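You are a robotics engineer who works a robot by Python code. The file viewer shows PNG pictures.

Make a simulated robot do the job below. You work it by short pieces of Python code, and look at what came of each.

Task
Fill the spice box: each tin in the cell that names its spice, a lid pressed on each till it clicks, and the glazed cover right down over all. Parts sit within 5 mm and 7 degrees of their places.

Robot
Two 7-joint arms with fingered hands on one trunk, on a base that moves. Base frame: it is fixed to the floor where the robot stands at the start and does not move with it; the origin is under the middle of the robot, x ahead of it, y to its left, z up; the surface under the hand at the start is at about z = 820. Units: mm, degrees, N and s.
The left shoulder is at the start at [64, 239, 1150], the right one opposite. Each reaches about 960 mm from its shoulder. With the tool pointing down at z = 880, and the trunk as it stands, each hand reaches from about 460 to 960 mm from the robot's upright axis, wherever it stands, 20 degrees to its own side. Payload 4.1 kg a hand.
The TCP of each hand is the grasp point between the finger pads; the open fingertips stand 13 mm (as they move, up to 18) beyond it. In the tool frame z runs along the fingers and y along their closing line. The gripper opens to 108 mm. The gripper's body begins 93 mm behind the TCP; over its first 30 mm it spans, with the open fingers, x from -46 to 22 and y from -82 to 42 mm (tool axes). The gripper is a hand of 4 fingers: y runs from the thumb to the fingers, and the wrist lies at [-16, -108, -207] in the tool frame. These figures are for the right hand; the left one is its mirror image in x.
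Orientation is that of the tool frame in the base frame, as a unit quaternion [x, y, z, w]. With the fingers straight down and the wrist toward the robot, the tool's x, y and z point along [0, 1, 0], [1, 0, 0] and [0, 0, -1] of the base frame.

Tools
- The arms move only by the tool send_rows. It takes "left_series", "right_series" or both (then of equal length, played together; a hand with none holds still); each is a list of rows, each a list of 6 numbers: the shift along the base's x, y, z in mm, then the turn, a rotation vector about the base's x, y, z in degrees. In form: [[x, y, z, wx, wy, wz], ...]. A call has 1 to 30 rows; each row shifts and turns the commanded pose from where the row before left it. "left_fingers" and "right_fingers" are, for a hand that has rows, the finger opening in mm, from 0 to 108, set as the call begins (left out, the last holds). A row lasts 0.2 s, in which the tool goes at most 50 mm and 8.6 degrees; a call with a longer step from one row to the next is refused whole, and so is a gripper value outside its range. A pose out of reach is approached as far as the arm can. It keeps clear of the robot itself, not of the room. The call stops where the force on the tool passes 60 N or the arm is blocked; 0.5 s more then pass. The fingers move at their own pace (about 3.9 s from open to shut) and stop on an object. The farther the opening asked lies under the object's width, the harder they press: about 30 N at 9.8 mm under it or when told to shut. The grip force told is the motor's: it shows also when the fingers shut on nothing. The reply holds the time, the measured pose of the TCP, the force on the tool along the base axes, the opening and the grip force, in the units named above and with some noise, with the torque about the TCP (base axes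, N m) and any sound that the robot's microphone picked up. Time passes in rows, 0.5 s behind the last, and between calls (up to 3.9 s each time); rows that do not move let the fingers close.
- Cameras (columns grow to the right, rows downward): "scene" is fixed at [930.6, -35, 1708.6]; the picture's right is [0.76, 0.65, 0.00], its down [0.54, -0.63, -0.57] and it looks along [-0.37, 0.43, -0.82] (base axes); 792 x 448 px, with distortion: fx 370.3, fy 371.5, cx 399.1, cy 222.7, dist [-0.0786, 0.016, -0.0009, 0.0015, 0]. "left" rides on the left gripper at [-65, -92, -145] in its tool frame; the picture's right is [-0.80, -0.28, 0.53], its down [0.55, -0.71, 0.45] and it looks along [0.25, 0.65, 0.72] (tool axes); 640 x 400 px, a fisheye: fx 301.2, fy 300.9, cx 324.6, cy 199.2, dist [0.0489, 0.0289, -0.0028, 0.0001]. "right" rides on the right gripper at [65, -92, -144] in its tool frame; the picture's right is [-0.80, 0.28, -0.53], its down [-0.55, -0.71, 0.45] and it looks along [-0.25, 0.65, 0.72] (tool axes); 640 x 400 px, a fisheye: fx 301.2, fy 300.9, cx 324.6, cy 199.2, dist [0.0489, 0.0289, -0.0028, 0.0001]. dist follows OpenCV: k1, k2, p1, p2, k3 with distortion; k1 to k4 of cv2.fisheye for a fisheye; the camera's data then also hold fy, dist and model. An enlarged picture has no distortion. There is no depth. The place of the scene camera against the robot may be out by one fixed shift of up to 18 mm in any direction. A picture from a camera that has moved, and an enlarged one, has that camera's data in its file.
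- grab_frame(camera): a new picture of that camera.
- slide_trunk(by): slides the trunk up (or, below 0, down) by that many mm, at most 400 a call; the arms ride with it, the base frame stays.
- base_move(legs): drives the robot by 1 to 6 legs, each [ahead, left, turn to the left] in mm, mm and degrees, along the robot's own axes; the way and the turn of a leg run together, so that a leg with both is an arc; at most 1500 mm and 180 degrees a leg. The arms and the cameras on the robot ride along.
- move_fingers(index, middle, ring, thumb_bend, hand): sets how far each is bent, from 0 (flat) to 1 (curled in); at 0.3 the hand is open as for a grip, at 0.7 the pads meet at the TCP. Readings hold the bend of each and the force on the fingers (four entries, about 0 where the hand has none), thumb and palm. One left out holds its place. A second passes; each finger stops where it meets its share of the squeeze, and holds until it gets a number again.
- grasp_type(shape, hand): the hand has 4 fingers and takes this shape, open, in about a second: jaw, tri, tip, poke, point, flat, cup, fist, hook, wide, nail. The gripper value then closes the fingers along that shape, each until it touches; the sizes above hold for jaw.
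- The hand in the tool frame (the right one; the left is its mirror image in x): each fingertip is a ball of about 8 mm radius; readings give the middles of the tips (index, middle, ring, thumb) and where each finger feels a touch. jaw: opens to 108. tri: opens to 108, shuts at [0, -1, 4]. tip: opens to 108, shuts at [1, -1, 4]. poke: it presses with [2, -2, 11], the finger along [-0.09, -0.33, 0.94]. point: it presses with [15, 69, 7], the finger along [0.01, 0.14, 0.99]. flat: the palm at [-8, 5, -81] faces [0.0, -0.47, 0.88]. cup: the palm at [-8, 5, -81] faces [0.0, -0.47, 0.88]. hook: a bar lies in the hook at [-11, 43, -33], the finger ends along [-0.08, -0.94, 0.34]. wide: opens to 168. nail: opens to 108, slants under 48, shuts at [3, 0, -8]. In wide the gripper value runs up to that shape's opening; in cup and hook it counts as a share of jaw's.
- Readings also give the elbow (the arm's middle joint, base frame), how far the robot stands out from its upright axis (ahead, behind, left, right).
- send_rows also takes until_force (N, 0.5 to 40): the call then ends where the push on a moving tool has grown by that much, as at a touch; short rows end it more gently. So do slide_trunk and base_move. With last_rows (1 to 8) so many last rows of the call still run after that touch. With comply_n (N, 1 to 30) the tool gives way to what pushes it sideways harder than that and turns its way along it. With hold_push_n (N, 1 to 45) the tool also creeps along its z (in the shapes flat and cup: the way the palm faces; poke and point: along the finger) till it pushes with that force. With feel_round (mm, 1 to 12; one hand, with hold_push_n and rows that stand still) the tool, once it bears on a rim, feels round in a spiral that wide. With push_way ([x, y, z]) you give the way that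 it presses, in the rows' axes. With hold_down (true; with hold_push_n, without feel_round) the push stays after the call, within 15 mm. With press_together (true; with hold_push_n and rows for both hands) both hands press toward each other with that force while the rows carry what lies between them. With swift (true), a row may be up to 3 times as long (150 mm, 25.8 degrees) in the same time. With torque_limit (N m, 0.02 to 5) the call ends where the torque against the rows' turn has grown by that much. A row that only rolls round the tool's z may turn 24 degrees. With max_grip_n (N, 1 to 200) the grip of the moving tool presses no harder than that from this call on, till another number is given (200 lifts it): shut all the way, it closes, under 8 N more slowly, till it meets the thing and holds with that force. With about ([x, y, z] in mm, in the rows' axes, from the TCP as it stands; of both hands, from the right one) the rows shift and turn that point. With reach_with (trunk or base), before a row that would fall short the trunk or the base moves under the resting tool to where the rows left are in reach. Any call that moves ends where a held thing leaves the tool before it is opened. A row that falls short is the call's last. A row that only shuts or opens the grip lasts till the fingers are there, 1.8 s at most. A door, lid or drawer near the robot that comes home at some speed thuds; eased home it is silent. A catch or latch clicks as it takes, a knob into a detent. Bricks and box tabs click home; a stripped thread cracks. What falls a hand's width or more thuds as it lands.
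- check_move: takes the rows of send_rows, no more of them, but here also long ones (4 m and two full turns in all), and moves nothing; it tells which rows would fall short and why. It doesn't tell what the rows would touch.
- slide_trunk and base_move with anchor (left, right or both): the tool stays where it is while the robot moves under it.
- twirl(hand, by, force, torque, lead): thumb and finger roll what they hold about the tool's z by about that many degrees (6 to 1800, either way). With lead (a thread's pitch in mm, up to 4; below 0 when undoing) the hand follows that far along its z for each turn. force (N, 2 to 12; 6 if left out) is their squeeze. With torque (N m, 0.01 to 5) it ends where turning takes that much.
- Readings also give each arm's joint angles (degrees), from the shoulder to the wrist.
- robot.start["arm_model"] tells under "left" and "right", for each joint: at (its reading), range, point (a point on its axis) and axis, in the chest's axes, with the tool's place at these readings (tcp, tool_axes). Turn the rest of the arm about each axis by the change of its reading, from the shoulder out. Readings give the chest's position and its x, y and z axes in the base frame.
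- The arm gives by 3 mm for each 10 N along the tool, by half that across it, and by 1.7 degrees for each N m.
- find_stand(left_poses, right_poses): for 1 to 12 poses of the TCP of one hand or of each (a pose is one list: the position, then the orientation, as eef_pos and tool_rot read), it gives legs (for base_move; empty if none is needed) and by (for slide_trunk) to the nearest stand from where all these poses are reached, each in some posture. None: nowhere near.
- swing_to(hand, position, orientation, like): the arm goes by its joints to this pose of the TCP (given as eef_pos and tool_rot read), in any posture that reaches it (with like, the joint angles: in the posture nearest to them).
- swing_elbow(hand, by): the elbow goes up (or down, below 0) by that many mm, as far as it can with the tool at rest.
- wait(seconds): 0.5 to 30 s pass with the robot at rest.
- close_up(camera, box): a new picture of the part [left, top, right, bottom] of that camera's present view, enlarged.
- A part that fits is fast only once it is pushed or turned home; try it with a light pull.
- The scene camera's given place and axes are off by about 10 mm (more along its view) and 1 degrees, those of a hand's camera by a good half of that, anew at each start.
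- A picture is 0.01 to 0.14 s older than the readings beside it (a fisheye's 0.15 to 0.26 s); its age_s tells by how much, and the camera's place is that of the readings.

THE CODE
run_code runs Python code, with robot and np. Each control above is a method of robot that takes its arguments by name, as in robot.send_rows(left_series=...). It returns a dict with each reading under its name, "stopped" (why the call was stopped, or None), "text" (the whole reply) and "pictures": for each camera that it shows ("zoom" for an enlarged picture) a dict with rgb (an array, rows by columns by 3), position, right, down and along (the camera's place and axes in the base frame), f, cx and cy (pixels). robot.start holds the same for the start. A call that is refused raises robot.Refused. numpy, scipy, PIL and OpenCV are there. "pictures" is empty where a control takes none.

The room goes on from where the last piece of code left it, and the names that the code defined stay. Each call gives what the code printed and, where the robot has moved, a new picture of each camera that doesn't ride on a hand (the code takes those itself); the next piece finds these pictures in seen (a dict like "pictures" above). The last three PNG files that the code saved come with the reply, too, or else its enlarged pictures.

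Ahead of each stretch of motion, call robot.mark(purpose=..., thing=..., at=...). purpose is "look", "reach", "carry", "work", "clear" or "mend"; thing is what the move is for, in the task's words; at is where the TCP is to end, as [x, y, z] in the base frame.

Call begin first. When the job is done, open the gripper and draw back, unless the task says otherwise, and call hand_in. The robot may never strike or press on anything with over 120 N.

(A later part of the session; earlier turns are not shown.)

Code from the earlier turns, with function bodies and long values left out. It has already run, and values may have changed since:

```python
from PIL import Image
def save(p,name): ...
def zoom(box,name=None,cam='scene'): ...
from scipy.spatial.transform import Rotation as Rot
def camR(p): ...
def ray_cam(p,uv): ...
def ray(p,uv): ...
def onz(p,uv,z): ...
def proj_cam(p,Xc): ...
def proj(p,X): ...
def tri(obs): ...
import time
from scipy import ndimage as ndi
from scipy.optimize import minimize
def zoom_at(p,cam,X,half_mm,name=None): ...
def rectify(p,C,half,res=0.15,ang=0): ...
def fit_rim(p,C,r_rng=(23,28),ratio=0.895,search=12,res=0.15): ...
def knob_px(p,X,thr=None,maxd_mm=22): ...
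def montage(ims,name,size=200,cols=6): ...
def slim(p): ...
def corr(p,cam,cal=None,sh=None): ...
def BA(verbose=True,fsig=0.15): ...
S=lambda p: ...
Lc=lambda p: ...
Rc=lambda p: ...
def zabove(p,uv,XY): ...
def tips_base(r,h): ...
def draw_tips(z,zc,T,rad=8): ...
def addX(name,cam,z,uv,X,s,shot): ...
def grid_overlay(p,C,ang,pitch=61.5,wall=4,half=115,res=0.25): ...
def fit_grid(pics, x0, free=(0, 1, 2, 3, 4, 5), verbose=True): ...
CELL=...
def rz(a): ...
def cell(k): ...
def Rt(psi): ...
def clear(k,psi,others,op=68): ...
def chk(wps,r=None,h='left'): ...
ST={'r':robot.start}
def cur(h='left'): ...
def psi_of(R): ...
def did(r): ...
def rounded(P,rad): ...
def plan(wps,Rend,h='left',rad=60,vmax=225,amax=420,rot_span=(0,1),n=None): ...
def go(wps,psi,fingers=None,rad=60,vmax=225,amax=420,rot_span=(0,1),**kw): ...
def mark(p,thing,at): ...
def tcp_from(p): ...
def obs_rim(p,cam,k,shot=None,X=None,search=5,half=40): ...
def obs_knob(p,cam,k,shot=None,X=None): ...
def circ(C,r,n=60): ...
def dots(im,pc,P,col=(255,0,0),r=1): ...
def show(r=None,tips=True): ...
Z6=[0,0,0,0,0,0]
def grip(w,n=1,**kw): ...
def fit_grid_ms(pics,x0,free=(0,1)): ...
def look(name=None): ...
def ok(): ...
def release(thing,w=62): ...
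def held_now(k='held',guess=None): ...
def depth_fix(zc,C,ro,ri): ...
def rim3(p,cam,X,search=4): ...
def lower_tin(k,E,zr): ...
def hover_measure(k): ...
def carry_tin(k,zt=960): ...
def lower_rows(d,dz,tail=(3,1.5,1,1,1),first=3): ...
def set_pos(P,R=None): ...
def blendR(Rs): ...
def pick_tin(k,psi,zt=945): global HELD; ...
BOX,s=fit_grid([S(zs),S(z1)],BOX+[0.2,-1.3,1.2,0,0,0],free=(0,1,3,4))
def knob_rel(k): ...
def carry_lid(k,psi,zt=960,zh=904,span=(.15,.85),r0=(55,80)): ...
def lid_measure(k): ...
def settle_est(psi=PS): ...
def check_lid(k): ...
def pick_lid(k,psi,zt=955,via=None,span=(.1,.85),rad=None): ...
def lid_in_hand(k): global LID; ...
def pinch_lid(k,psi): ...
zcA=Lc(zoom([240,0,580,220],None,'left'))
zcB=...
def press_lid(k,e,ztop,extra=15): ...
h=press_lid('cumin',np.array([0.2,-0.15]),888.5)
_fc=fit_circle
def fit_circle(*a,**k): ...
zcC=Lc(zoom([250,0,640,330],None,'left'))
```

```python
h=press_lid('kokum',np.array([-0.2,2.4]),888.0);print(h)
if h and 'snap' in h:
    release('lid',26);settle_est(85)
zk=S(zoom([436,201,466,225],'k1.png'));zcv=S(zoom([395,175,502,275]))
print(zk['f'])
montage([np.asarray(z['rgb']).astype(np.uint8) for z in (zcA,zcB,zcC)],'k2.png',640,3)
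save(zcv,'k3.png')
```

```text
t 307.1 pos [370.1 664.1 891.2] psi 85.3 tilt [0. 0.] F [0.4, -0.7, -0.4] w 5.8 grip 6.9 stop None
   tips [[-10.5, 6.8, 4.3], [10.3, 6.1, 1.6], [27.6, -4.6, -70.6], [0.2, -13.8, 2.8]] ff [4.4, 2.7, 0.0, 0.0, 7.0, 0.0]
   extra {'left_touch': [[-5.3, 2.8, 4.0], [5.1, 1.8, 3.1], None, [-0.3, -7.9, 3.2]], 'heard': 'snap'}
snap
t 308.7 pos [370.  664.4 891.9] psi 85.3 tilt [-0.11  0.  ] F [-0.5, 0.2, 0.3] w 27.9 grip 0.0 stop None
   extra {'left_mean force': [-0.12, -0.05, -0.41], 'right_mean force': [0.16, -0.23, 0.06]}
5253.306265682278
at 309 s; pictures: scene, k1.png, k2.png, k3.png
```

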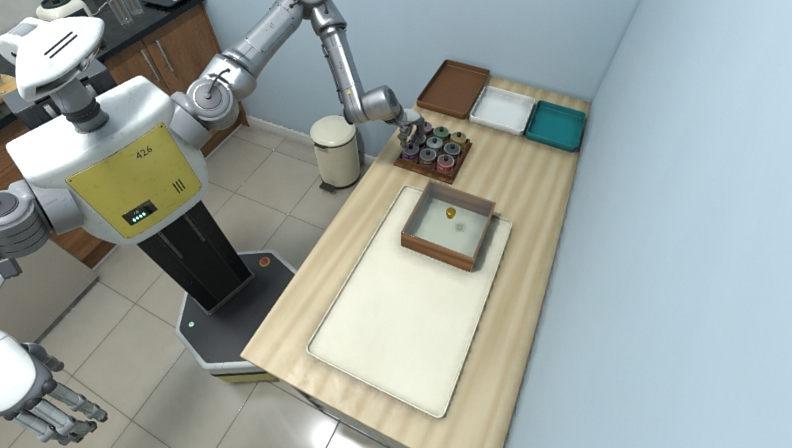

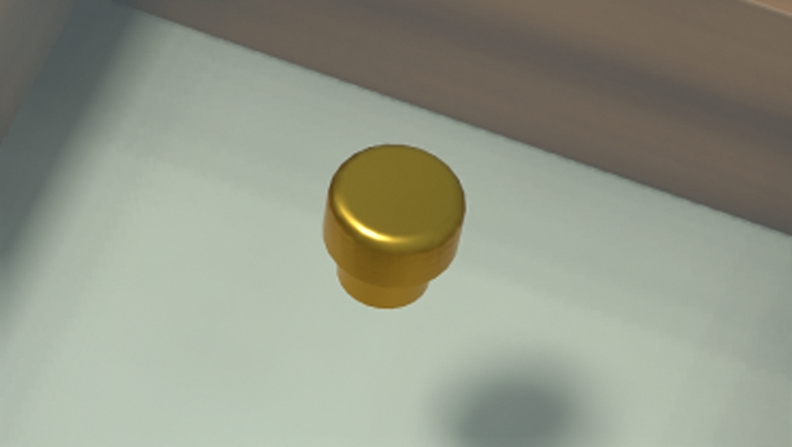

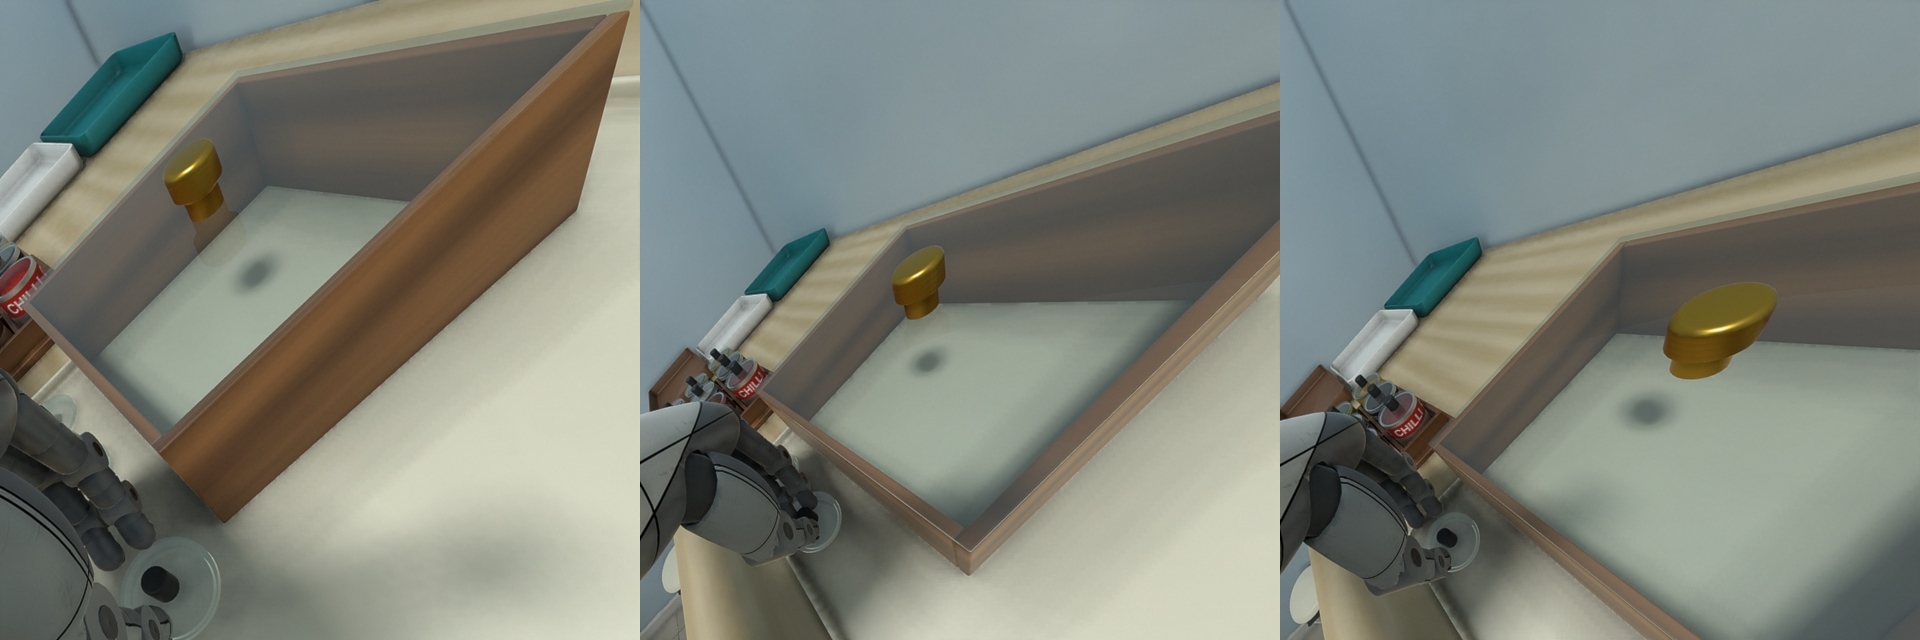

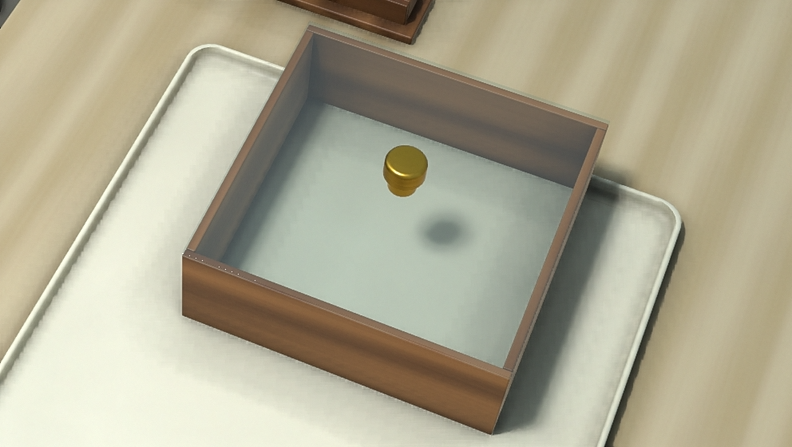

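```python
cs_=[(183,251),(309,24),(608,123),(513,374),(182,315),(494,434)];ca_=[(158,443),(21,298),(235,70),(629,10),(225,523),(577,210)]
PC=[]
for a,b in zip(cs_,ca_):
    X,e=tri([(zcv,a),(zcA,b)]);PC.append(X);print(X,np.round(e,2))
PC=np.array(PC);print(PC[:4].mean(0),[np.linalg.norm(PC[i]-PC[(i+1)%4]) for i in range(4)])
print('knob top',tri([(zk,(397,195)),(zcA,(189,159)),(zcC,(445,308))]))
def cover_edges(W,H,t=5,g=3):
    h=W/2;i=h-t;sq=lambda a,z:[np.array([-a,-a,z]),np.array([a,-a,z]),np.array([a,a,z]),np.array([-a,a,z])]
    E={}
    for nm,a,z in (('top',h,0),('wood',h,-g),('wood_in',i,-g),('bot',h,-H),('bot_in',i,-H)):
        q=sq(a,z)
        for j,s in enumerate(('-v','+u','+v','-u')): E[nm+s]=(q[j],q[(j+1)%4])
    for j in range(4): E['vert%d'%j]=(sq(h,-g)[j],sq(h,-H)[j]);E['vin%d'%j]=(sq(i,-g)[j],sq(i,-H)[j])
    return E
def cov_R(x): return Rot.from_rotvec(np.radians([x[3],x[4],0]))*rz(x[5])
def cov_pts(x,names,n=30):
    E=cover_edges(x[6],x[7],x[8],x[9]);R=cov_R(x);P=[];D=[]
    for k in names:
        a,b=E[k];m=max(6,int(n*np.linalg.norm(a-b)/200));P.append(np.linspace(a,b,m+2)[1:-1]);D.append(np.tile((b-a)/np.linalg.norm(b-a),(m,1)))
    return R.apply(np.vstack(P))+x[:3],R.apply(np.vstack(D))
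def draw_cover(z,x,names=None):
    im=np.asarray(z['rgb']).astype(np.uint8).copy()
    P=cov_pts(x,names or [k for k in cover_edges(1,1) if not k.startswith('wood')],24)[0];P=P[(P-z['position'])@z['along']>5]
    return dots(im,z,P,(0,255,255))
def fit_cover(views,x0,free,scales=(1.5,0.7,0.35)):
    x=np.array(x0,float);fr=list(free)
    for sc_ in scales:
        pre=[]
        for z,names in views:
            s=max(0.9,sc_*z['f']/np.linalg.norm(x[:3]-z['position']))
            im=np.log(np.asarray(z['rgb']).astype(np.float32)+15)
            pre.append([ndi.gaussian_filter(im,(s,s,0),order=o)*s for o in ((0,1,0),(1,0,0))])
        def f(v):
            y=x.copy();y[fr]=v;t=0
            for (z,names),G in zip(views,pre):
                P,D=cov_pts(y,names,60);m=(P-z['position'])@z['along']>5;P,D=P[m],D[m];a=proj(z,P);d=proj(z,P+D)-a;d/=np.linalg.norm(d,axis=1)[:,None]
                gx,gy=[np.stack([ndi.map_coordinates(g[...,c],[a[:,1],a[:,0]],order=1) for c in range(3)],1) for g in G]
                t+=np.sqrt(np.linalg.norm(-gx*d[:,1:2]+gy*d[:,0:1],axis=1)).sum()
            return -t/100
        st=np.array([.7,.7,.7,.4,.4,.4,.7,.7,.4,.4])[fr]*sc_
        o=minimize(f,x[fr],method='Nelder-Mead',options=dict(initial_simplex=np.vstack([x[fr],x[fr]+np.diag(st)]),xatol=0.01,fatol=1e-5,maxiter=3000));x[fr]=o.x
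    return x,-o.fun
VS=['top+v','top-u','top+u','wood-v','wood+v','wood_in+v','wood_in-u','wood_in-v','wood_in+u','bot-v','bot_in+v','bot_in-u','vert0','vert1']
VA=['top+v','top+u','wood-v','wood+u','wood_in+u','wood_in-v','wood_in-u','bot-v','bot_in+v','bot_in+u','vert0','vert1']
x0=np.r_[PC[:4].mean(0),0,0,15.6,202,69,5,3]
COV,s=fit_cover([(zcv,VS),(zcA,VA)],x0,(0,1,2,5,6,7,8,9));print(COV,s)
COVs,s=fit_cover([(zcv,VS)],COV,(0,1,5,6,7,8,9),scales=(0.7,0.35));print(COVs,s)
Image.fromarray(draw_cover(zcv,COVs,VS)).save('k1.png');Image.fromarray(draw_cover(zcA,COV,VA)).save('k2.png')
im=np.asarray(zk['rgb']).astype(np.uint8).copy();c=COVs[:3]
dots(im,zk,circ(c,8.5,30));dots(im,zk,circ(c+[0,0,11],13,40),(0,255,0));dots(im,zk,circ(c+[0,0,25],13,40),(0,0,255));Image.fromarray(im).save('k3.png')
```

```text
[563.34 382.94 897.63] [1.02 1.02]
[510.32 576.28 894.89] [1.45 1.45]
[701.45 633.35 892.8 ] [0.93 0.93]
[756.63 442.51 888.84] [1.2 1.2]
[562.24 382.96 827.57] [0.21 0.21]
[757.24 441.41 821.4 ] [0.2 0.2]
[632.94 508.77 893.54] [np.float64(200.49049427416003), np.float64(199.4879424472535), np.float64(198.70181535110305), np.float64(202.44541291257337)]
knob top (array([631.51, 508.16, 915.47]), [np.float64(1.9684486364979072), np.float64(0.9056381280623539), np.float64(2.4408278864560726)])
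[631.01 510.33 889.04   0.     0.    15.54 203.33  65.91   5.9    0.02] 5.2297328755355394
[631.04 509.9  889.04   0.     0.    15.5  203.76  65.84   5.74  -0.1 ] 3.2210260594983113
at 309 s; pictures: k1.png, k2.png, k3.png
```

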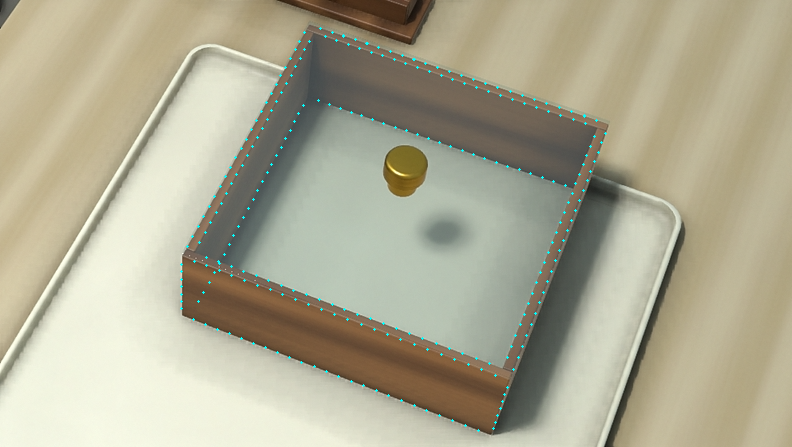

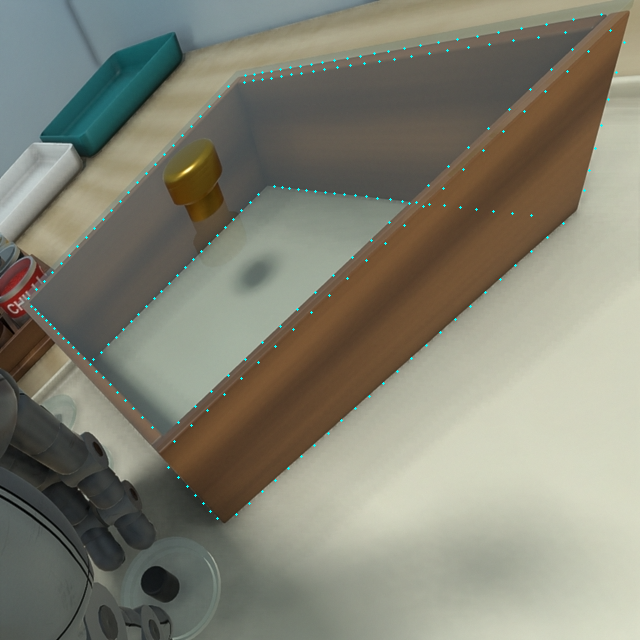

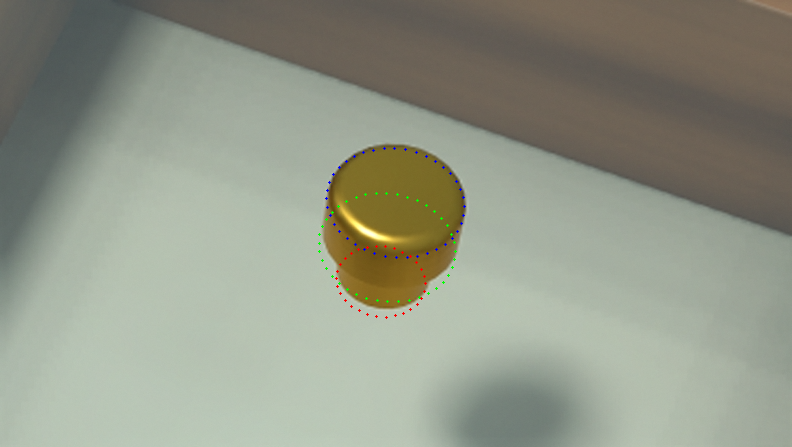

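```python
PSC=55
pp,_=cur();g=np.r_[COVs[:2]-Rt(PSC).apply([0.5,1,0])[:2],936]
mark('reach','glazed cover',[g[0],g[1],911])
go([[pp[0],pp[1],965],[g[0],g[1],965],g],PSC,fingers=42,rad=[(55,80),(70,25)],rot_span=(.08,.9));show();ok()
p=look('L1.png');pc,Rc_=tcp_from(p);print(pc,g,ST['r']['left_joint angles'])
X=np.r_[COVs[:2],915+(pc[2]-cur()[0][2])/2];zl=Lc(zoom_at(Lc(p),'left',X,32))
Ck,rk,s,v=fit_circle(zl,X,13,search=5,free_r=False);print(Ck,Ck-pc,Rc_.inv().apply(Ck-pc))
im=np.asarray(zl['rgb']).astype(np.uint8).copy();dots(im,zl,circ(Ck,13));dots(im,zl,circ(Ck-[0,0,11],13),(0,255,0))
montage([im,v],'m1.png',450,2)
montage([check_lid(k) for k in CELL],'chk.png',300,3)
```

```text
t 311.7 pos [630.5 508.9 936.2] psi 54.7 tilt [0.03 0.11] F [0.8, -0.2, -0.3] w 41.0 grip 0.1 stop None
   tips [[-10.3, 27.5, 3.4], [9.8, 28.1, 3.2], [26.7, -8.4, -59.6], [2.0, -29.2, 3.2]] ff [0.1, 0.0, 0.1, 0.0, 0.0, 0.0]
[630.82 509.16 936.83] [630.87 508.8  936.  ] [72.2, 85.9, -85.6, 112.3, 54.3, -77.0, 106.9]
[631.48 512.09 915.31] [  0.66   2.93 -21.51] [ 1.18  2.78 21.51]
   rose rim shift [-0.27 -1.41] from cell [-0.12 -0.8 ]
   cardamom rim shift [-0.05 -1.46] from cell [-0.32 -1.79]
   turmeric rim shift [ 0.62 -1.72] from cell [ 1.36 -2.16]
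   dal rim shift [-6.64  7.09] from cell [-5.97  5.34]
   salt rim shift [ 0.76 -0.73] from cell [-0.37 -1.55]
   mustard rim shift [ 1.74 -1.67] from cell [ 0.97 -2.65]
   kokum rim shift [-5.15 -0.9 ] from cell [-4.42  0.92]
   cumin rim shift [4.82 4.36] from cell [3.58 3.95]
   chilli rim shift [ 0.55 -0.23] from cell [ 0.97 -1.45]
at 312 s; pictures: scene, L1.png, m1.png, chk.png
```

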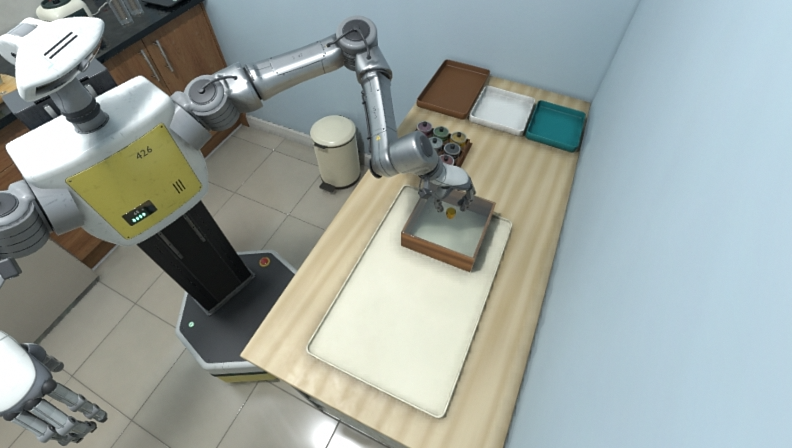

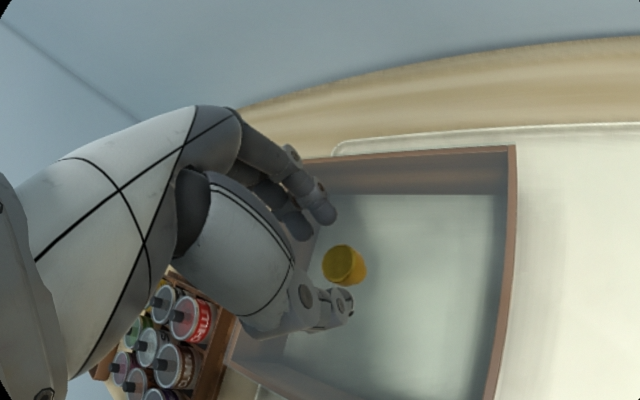

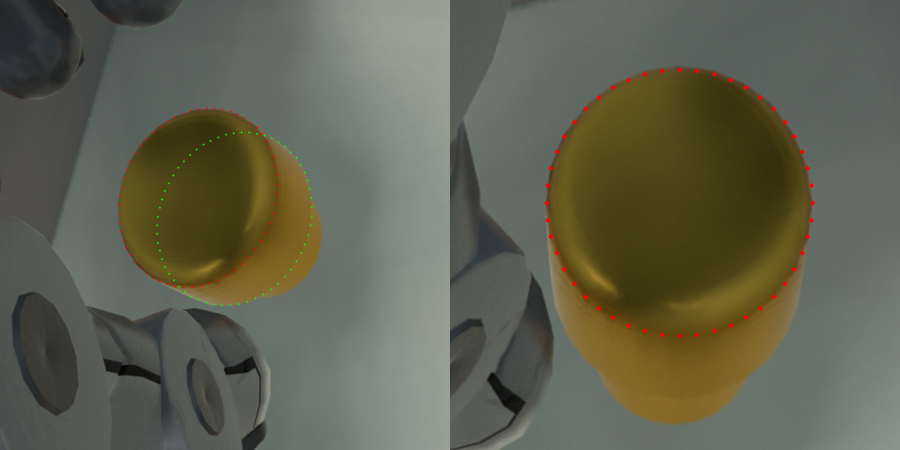

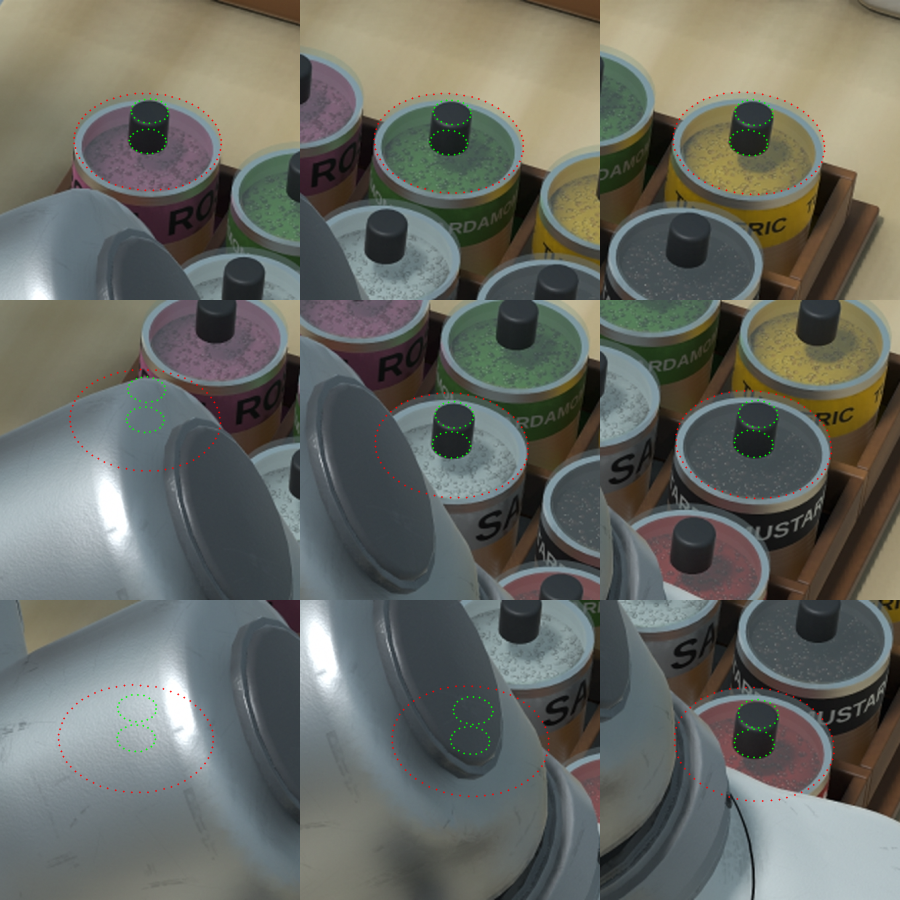

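```python
zb0=Lc(zoom([80,255,250,400],None,'left'))
did(robot.send_rows(left_series=lower_rows([0.3,1.3],25.5,tail=(3,1.5),first=4.5),until_force=3));show(tips=False)
grip(0,max_grip_n=25);show();ok()
p=look('L1.png');pc,Rc_=tcp_from(p);print(pc)
VS=['wood-v','wood_in-v','wood+u','wood_in+u','wood-u','wood_in-u','bot-v','bot_in+v','bot_in-u','vert0','vert1']
COVs[9]=0
zc2=S(zoom([395,175,502,275]));C2,s=fit_cover([(zc2,VS)],COVs,(0,1,2,3,4,5));print(C2,s)
C2b,s=fit_cover([(zc2,VS)],COVs,(0,1,5));print(C2b,s)
Image.fromarray(draw_cover(zc2,C2,VS)).save('k1.png');zoom([430,192,474,226],'k2.png');save(zb0,'k3.png')
```

```text
t 313.4 pos [629.1 511.  912.3] psi 54.7 tilt [0.03 0.11] F [0.3, -0.6, -0.1] w 41.0 grip 0.0 stop None
t 315.3 pos [628.8 510.9 912.3] psi 54.7 tilt [0.03 0.11] F [-1.1, -0.5, 0.4] w 18.8 grip 17.5 stop None
   tips [[-9.6, 16.1, 4.2], [10.3, 14.8, 3.1], [27.6, -7.8, -64.0], [0.4, -16.7, 3.8]] ff [7.5, 5.7, 0.0, 0.0, 13.3, 0.0]
   extra {'left_mean force': [-0.09, -0.04, 0.2], 'left_touch': [[-7.4, 12.3, 5.1], [6.5, 10.1, 3.8], None, [-1.1, -12.4, 3.4]], 'right_mean force': [-0.17, 0.03, -0.06]}
[631.99 510.11 910.52]
[633.12 508.51 891.84  -0.2    0.44  15.75 203.76  65.84   5.74   0.  ] 2.089059608020269
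[631.61 509.92 889.04   0.     0.    15.54 203.76  65.84   5.74   0.  ] 2.1530754596765918
at 315 s; pictures: scene, k1.png, k2.png, k3.png
```

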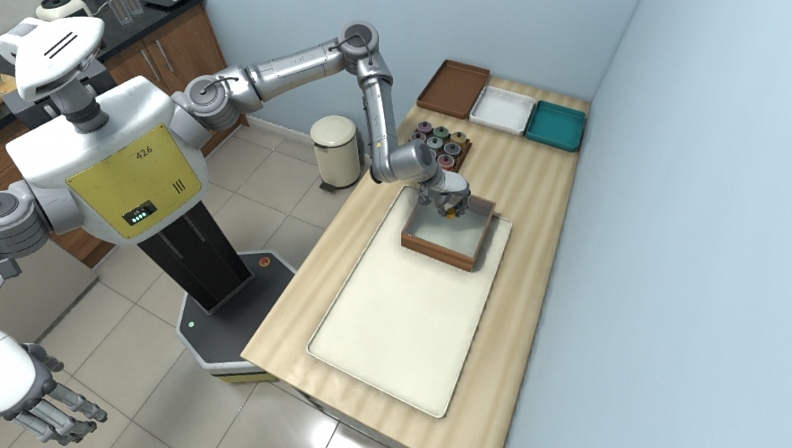

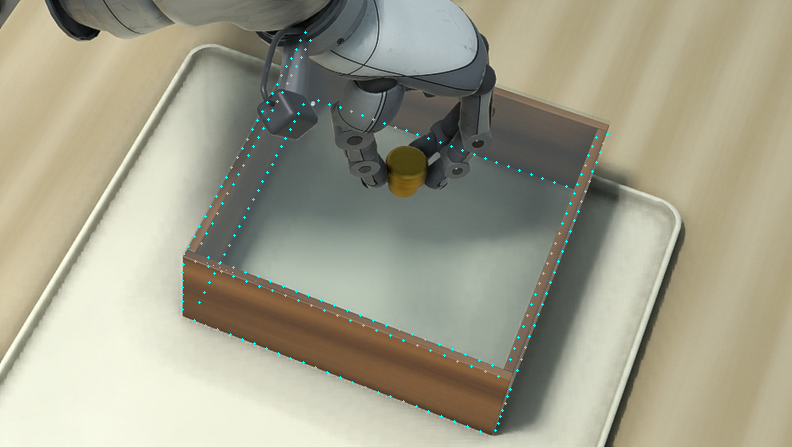

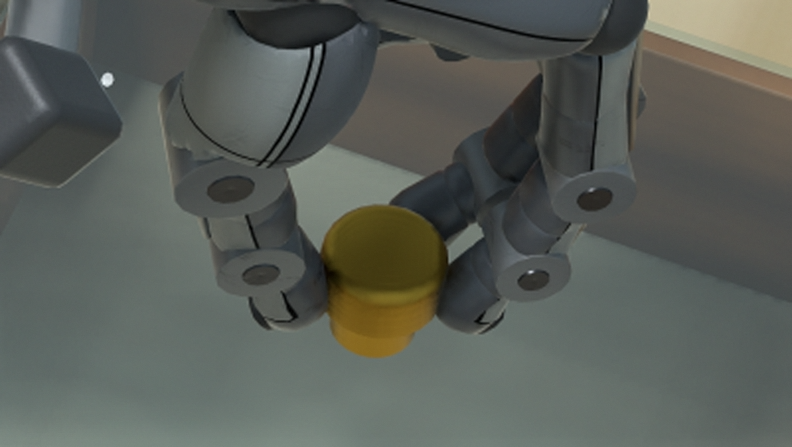

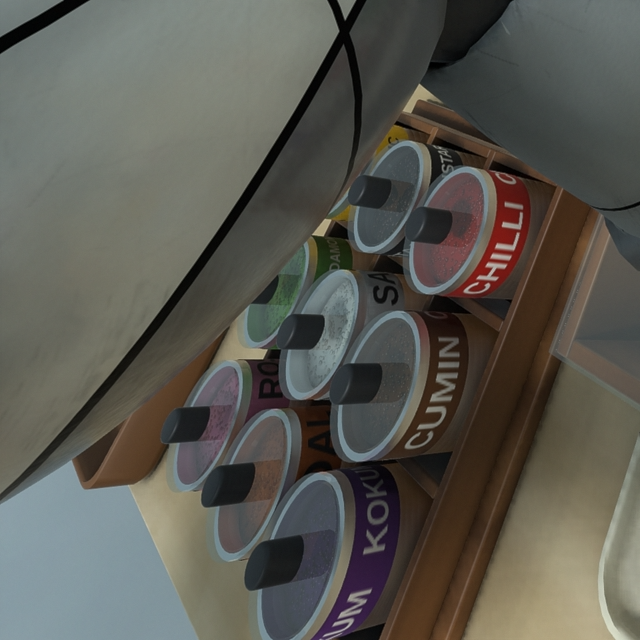

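```python
COV0=np.r_[C2b[:2],892.04,0,0,C2b[5],203.7,68.85,5.8,3.0]
VS=['wood-v','wood_in-v','top+u','wood_in+u','top-u','wood_in-u','bot-v','bot_in+v','wood_in+v','top+v','wood+v','vert0','vert1']
VH=['top-v','wood_in-v','top+u','wood+u','wood_in+u','bot_in+u','bot_in-u','wood_in-u']
def hand_views():
    return [Lc(zoom(b,None,'left')) for b in ([300,130,540,300],[380,240,540,400],[215,300,400,400])]
HV0=hand_views()
Ch0,s=fit_cover([(z,VH) for z in HV0],COV0,(0,1,2,3,4,5));print('hand before',Ch0,s)
print('scene before',fit_cover([(zc2,VS)],COV0,(0,1,2,3,4,5),scales=(0.7,0.35)))
REL0=(Rc_.inv().apply(Ch0[:3]-pc),Rc_.inv()*cov_R(Ch0));print(REL0[0])
montage([draw_cover(z,Ch0,VH) for z in HV0],'k1.png',560,3)
mark('carry','glazed cover',[BOX[0],BOX[1],914])
did(robot.send_rows(left_series=[[0,0,z,0,0,0] for z in (2,6,12,18,20,18,12,6,2)]));show();print(ST['r']['left_ft_torque'])
p=look();pc,Rc_=tcp_from(p);print(pc)
HV1=hand_views();x=Ch0.copy();x[:3]=pc+Rc_.apply(REL0[0])
montage([draw_cover(z,x,VH) for z in HV1],'k2.png',560,3)
zc3=S(zoom([395,150,512,255]));Image.fromarray(draw_cover(zc3,COV0+np.r_[0,0,95,np.zeros(7)],VS)).save('k3.png')
```

```text
hand before [632.99 509.89 892.03   0.21  -0.32  15.43 203.7   68.85   5.8    3.  ] 1.5002566500163894
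scene before (array([631.5 , 510.61, 890.89,   0.1 ,  -0.16,  15.5 , 203.7 ,  68.85,   5.8 ,   3.  ]), np.float64(2.443484666307483))
[-0.95  0.39 18.49]
t 317.6 pos [ 629.8  510.7 1007.6] psi 54.7 tilt [0.03 0.11] F [0.3, 0.4, -3.7] w 15.6 grip 25.3 stop None
   tips [[-9.6, 16.1, 4.2], [8.8, 14.2, 3.0], [27.1, -4.1, -70.9], [-0.1, -16.4, 3.0]] ff [14.0, 13.3, 0.0, 0.0, 21.3, 0.0]
   extra {'left_touch': [[-8.5, 13.6, 5.2], [5.5, 9.8, 3.7], None, [-1.1, -10.1, 2.9]]}
[0.01, 0.0, 0.01]
[ 631.22  509.36 1007.47]
at 318 s; pictures: scene, k1.png, k2.png, k3.png
```

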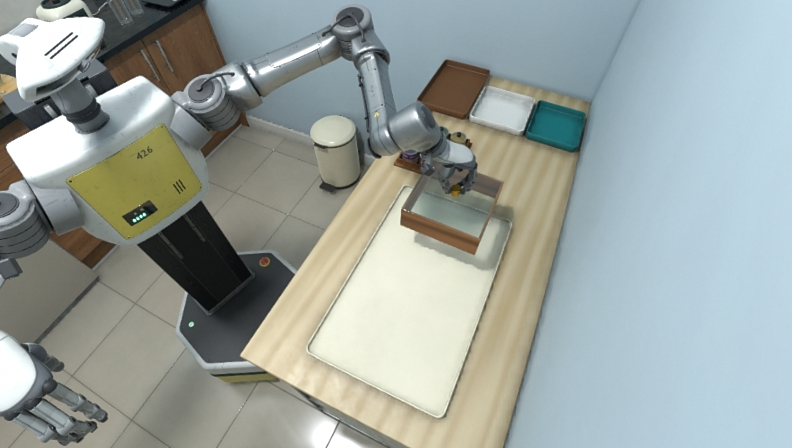

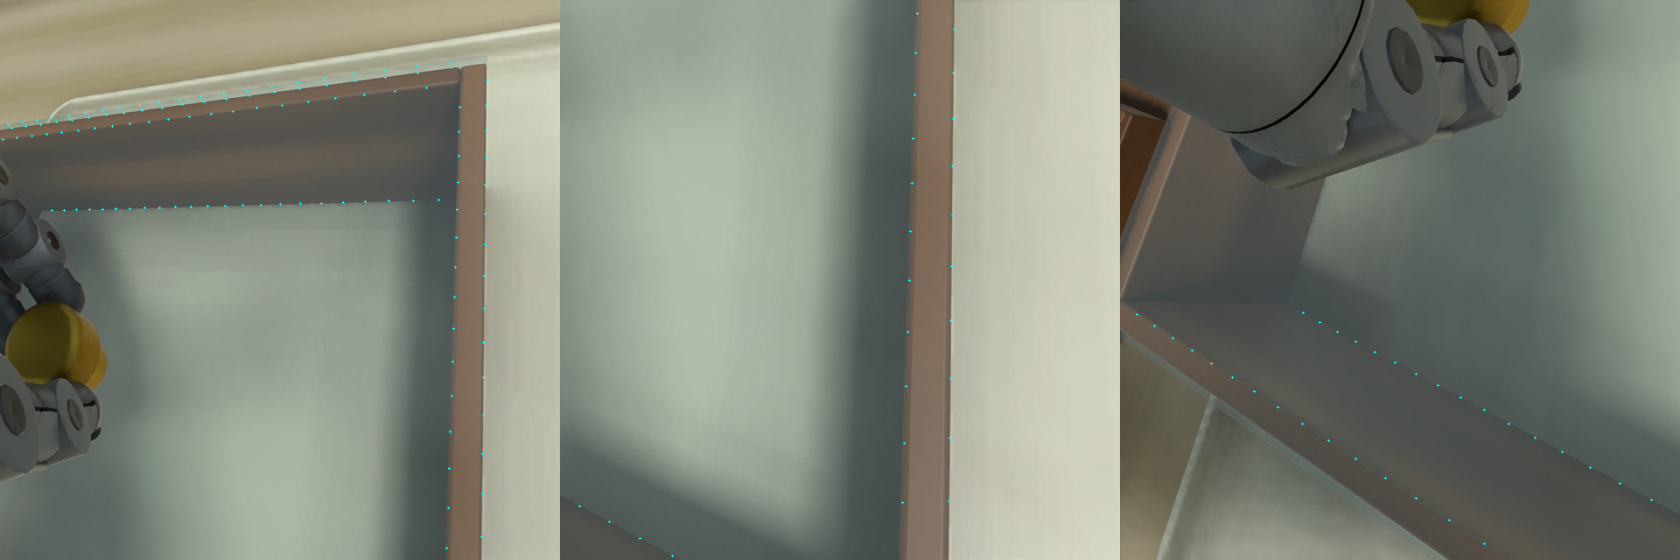

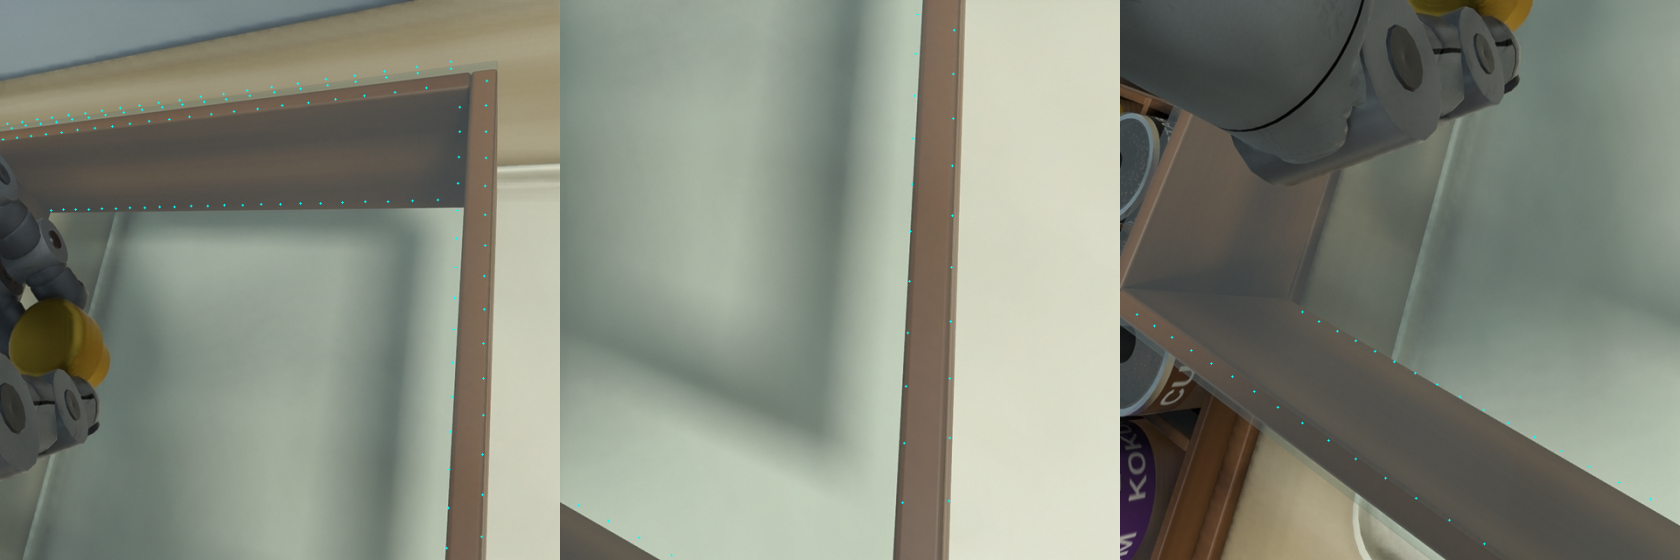

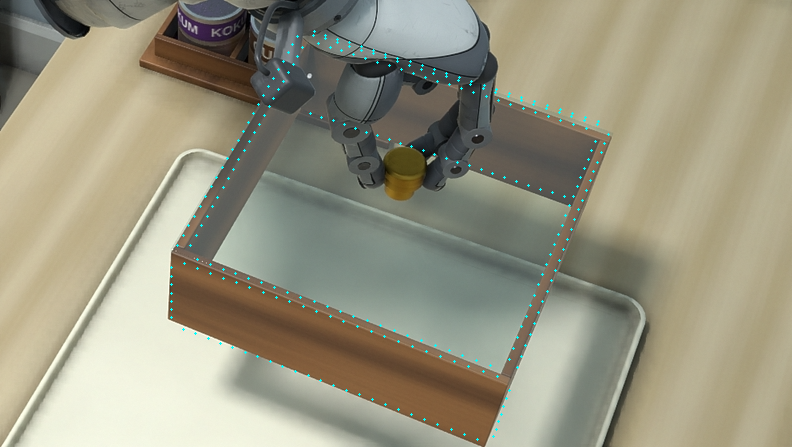

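```python
VH=['top-v','wood_in-v','top+u','wood+u','wood_in+u','bot_in+u','bot_in-u','wood_in-u','wood-u','bot_in+v']
VS=['wood-v','wood_in-v','wood+u','wood_in+u','wood-u','wood_in-u','bot-v','bot_in+v','bot_in-u','wood_in+v','top+v','wood+v','vert0','vert1']
rng=np.random.default_rng(0)
def fit_cover_ms(views,x0,n=4,sd=(1,1,1,.7,.7,.7),scales=(2.5,1.2,0.6,0.35)):
    R=[]
    for i in range(n):
        x=np.array(x0,float)
        if i: x[:6]+=rng.normal(size=6)*sd
        R.append(fit_cover(views,x,(0,1,2,3,4,5),scales=scales))
    R.sort(key=lambda r:-r[1])
    for r_ in R: print('   ',r_[0][:6],round(r_[1],3))
    return R[0][0]
t=time.time()
x[5]-=1.2
print('hand');Ch1=fit_cover_ms([(z,VH) for z in HV1],x)
print('hand before');Ch0=fit_cover_ms([(z,VH) for z in HV0],Ch0,n=2,scales=(1.2,.6,.35))
print('scene');Cs1=fit_cover_ms([(zc3,VS)],Ch1,scales=(1.5,.8,.4))
print(time.time()-t)
montage([draw_cover(z,Ch1,VH) for z in HV1],'k2.png',560,3)
Image.fromarray(draw_cover(zc3,Cs1,VS)).save('k3.png')
```

```text
hand
    [634.07 509.18 988.23  -1.17   1.16  14.34] 1.988
    [633.77 509.09 988.06  -1.24   0.92  14.36] 1.961
    [633.77 509.09 988.09  -1.25   0.91  14.36] 1.96
    [633.75 509.09 988.05  -1.22   0.9   14.36] 1.96
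hand before
    [633.84 510.13 891.79   0.01   0.08  15.43] 1.756
    [633.83 510.12 891.79   0.01   0.08  15.43] 1.756
scene
    [632.84 509.22 987.9   -0.94   1.38  14.47] 2.951
    [632.85 509.21 987.92  -0.95   1.37  14.46] 2.951
    [632.85 509.21 987.93  -0.95   1.37  14.46] 2.951
    [632.88 509.14 988.03  -0.96   1.37  14.47] 2.951
20.55876398086548
at 318 s; pictures: k2.png, k3.png
```

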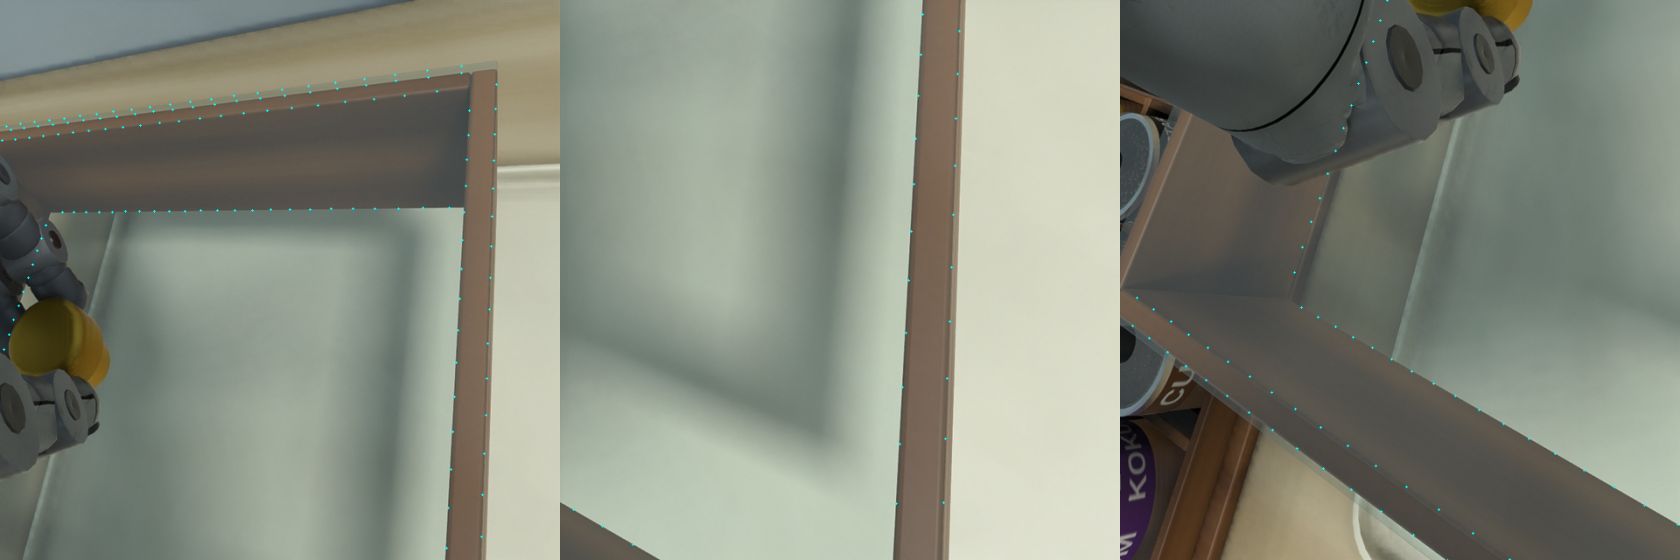

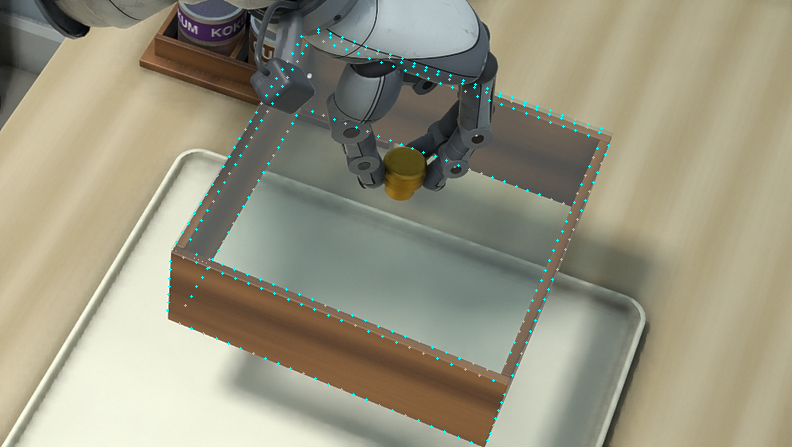

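```python
Cn_=Cs1.copy();Cn_[3:6]=0.6*Cs1[3:6]+0.4*(Ch1[3:6]-[0,.08,-.07])
pp,RR=cur();dR=rz(BOX[3])*cov_R(Cn_).inv()
tcp_true=(pp+pc)/2
goal=np.r_[BOX[:2]+[0.2,-0.5],861+68.85]+dR.apply(tcp_true-Cn_[:3])+(pp-tcp_true)
print(goal,np.degrees(dR.as_rotvec()))
go([[goal[0],goal[1],pp[2]],goal],dR*RR,rad=[(40,22)],vmax=170,amax=230,rot_span=(0.02,.7));show();ok()
p=look('L1.png');pc,Rc_=tcp_from(p);print(pc)
HV2=hand_views();zc4=S(zoom([385,100,490,190]))
x=np.r_[BOX[:2],861+68.85,0,0,BOX[3],COV0[6:]]
print('hand');Ch2=fit_cover_ms([(z,VH) for z in HV2],x)
print('scene');Cs2=fit_cover_ms([(zc4,VS)],Ch2,scales=(1.5,.8,.4))
montage([draw_cover(z,Ch2,VH) for z in HV2],'k2.png',560,3)
Image.fromarray(draw_cover(zc4,Cs2,VS)).save('k3.png')
```

```text
[408.36 737.15 949.5 ] [ 1.04 -1.25  0.7 ]
t 321.5 pos [408.1 738.7 946.7] psi 55.5 tilt [1.14 0.97] F [0.4, -0.2, -3.6] w 15.6 grip 24.9 stop None
   tips [[-8.8, 16.4, 4.0], [9.4, 12.7, 3.6], [27.1, -4.1, -70.9], [0.1, -17.4, 2.5]] ff [13.7, 11.4, 0.0, 0.0, 20.5, 0.0]
   extra {'left_touch': [[-7.6, 12.5, 4.9], [5.8, 8.9, 4.2], None, [-0.9, -12.6, 3.3]]}
[408.52 737.63 947.01]
hand
    [411.26 737.11 927.44  -0.68   0.44  14.76] 1.797
    [411.26 737.11 927.45  -0.67   0.44  14.75] 1.797
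    [411.26 737.11 927.42  -0.67   0.44  14.76] 1.797
    [411.19 737.09 927.42  -0.66   0.39  14.75] 1.794
scene
    [410.95 736.92 927.57  -0.82   0.39  14.79] 2.815
    [410.93 736.95 927.54  -0.82   0.39  14.79] 2.815
    [410.98 736.87 927.62  -0.82   0.39  14.79] 2.815
    [410.98 736.87 927.63  -0.82   0.39  14.79] 2.815
at 322 s; pictures: scene, L1.png, k2.png, k3.png
```

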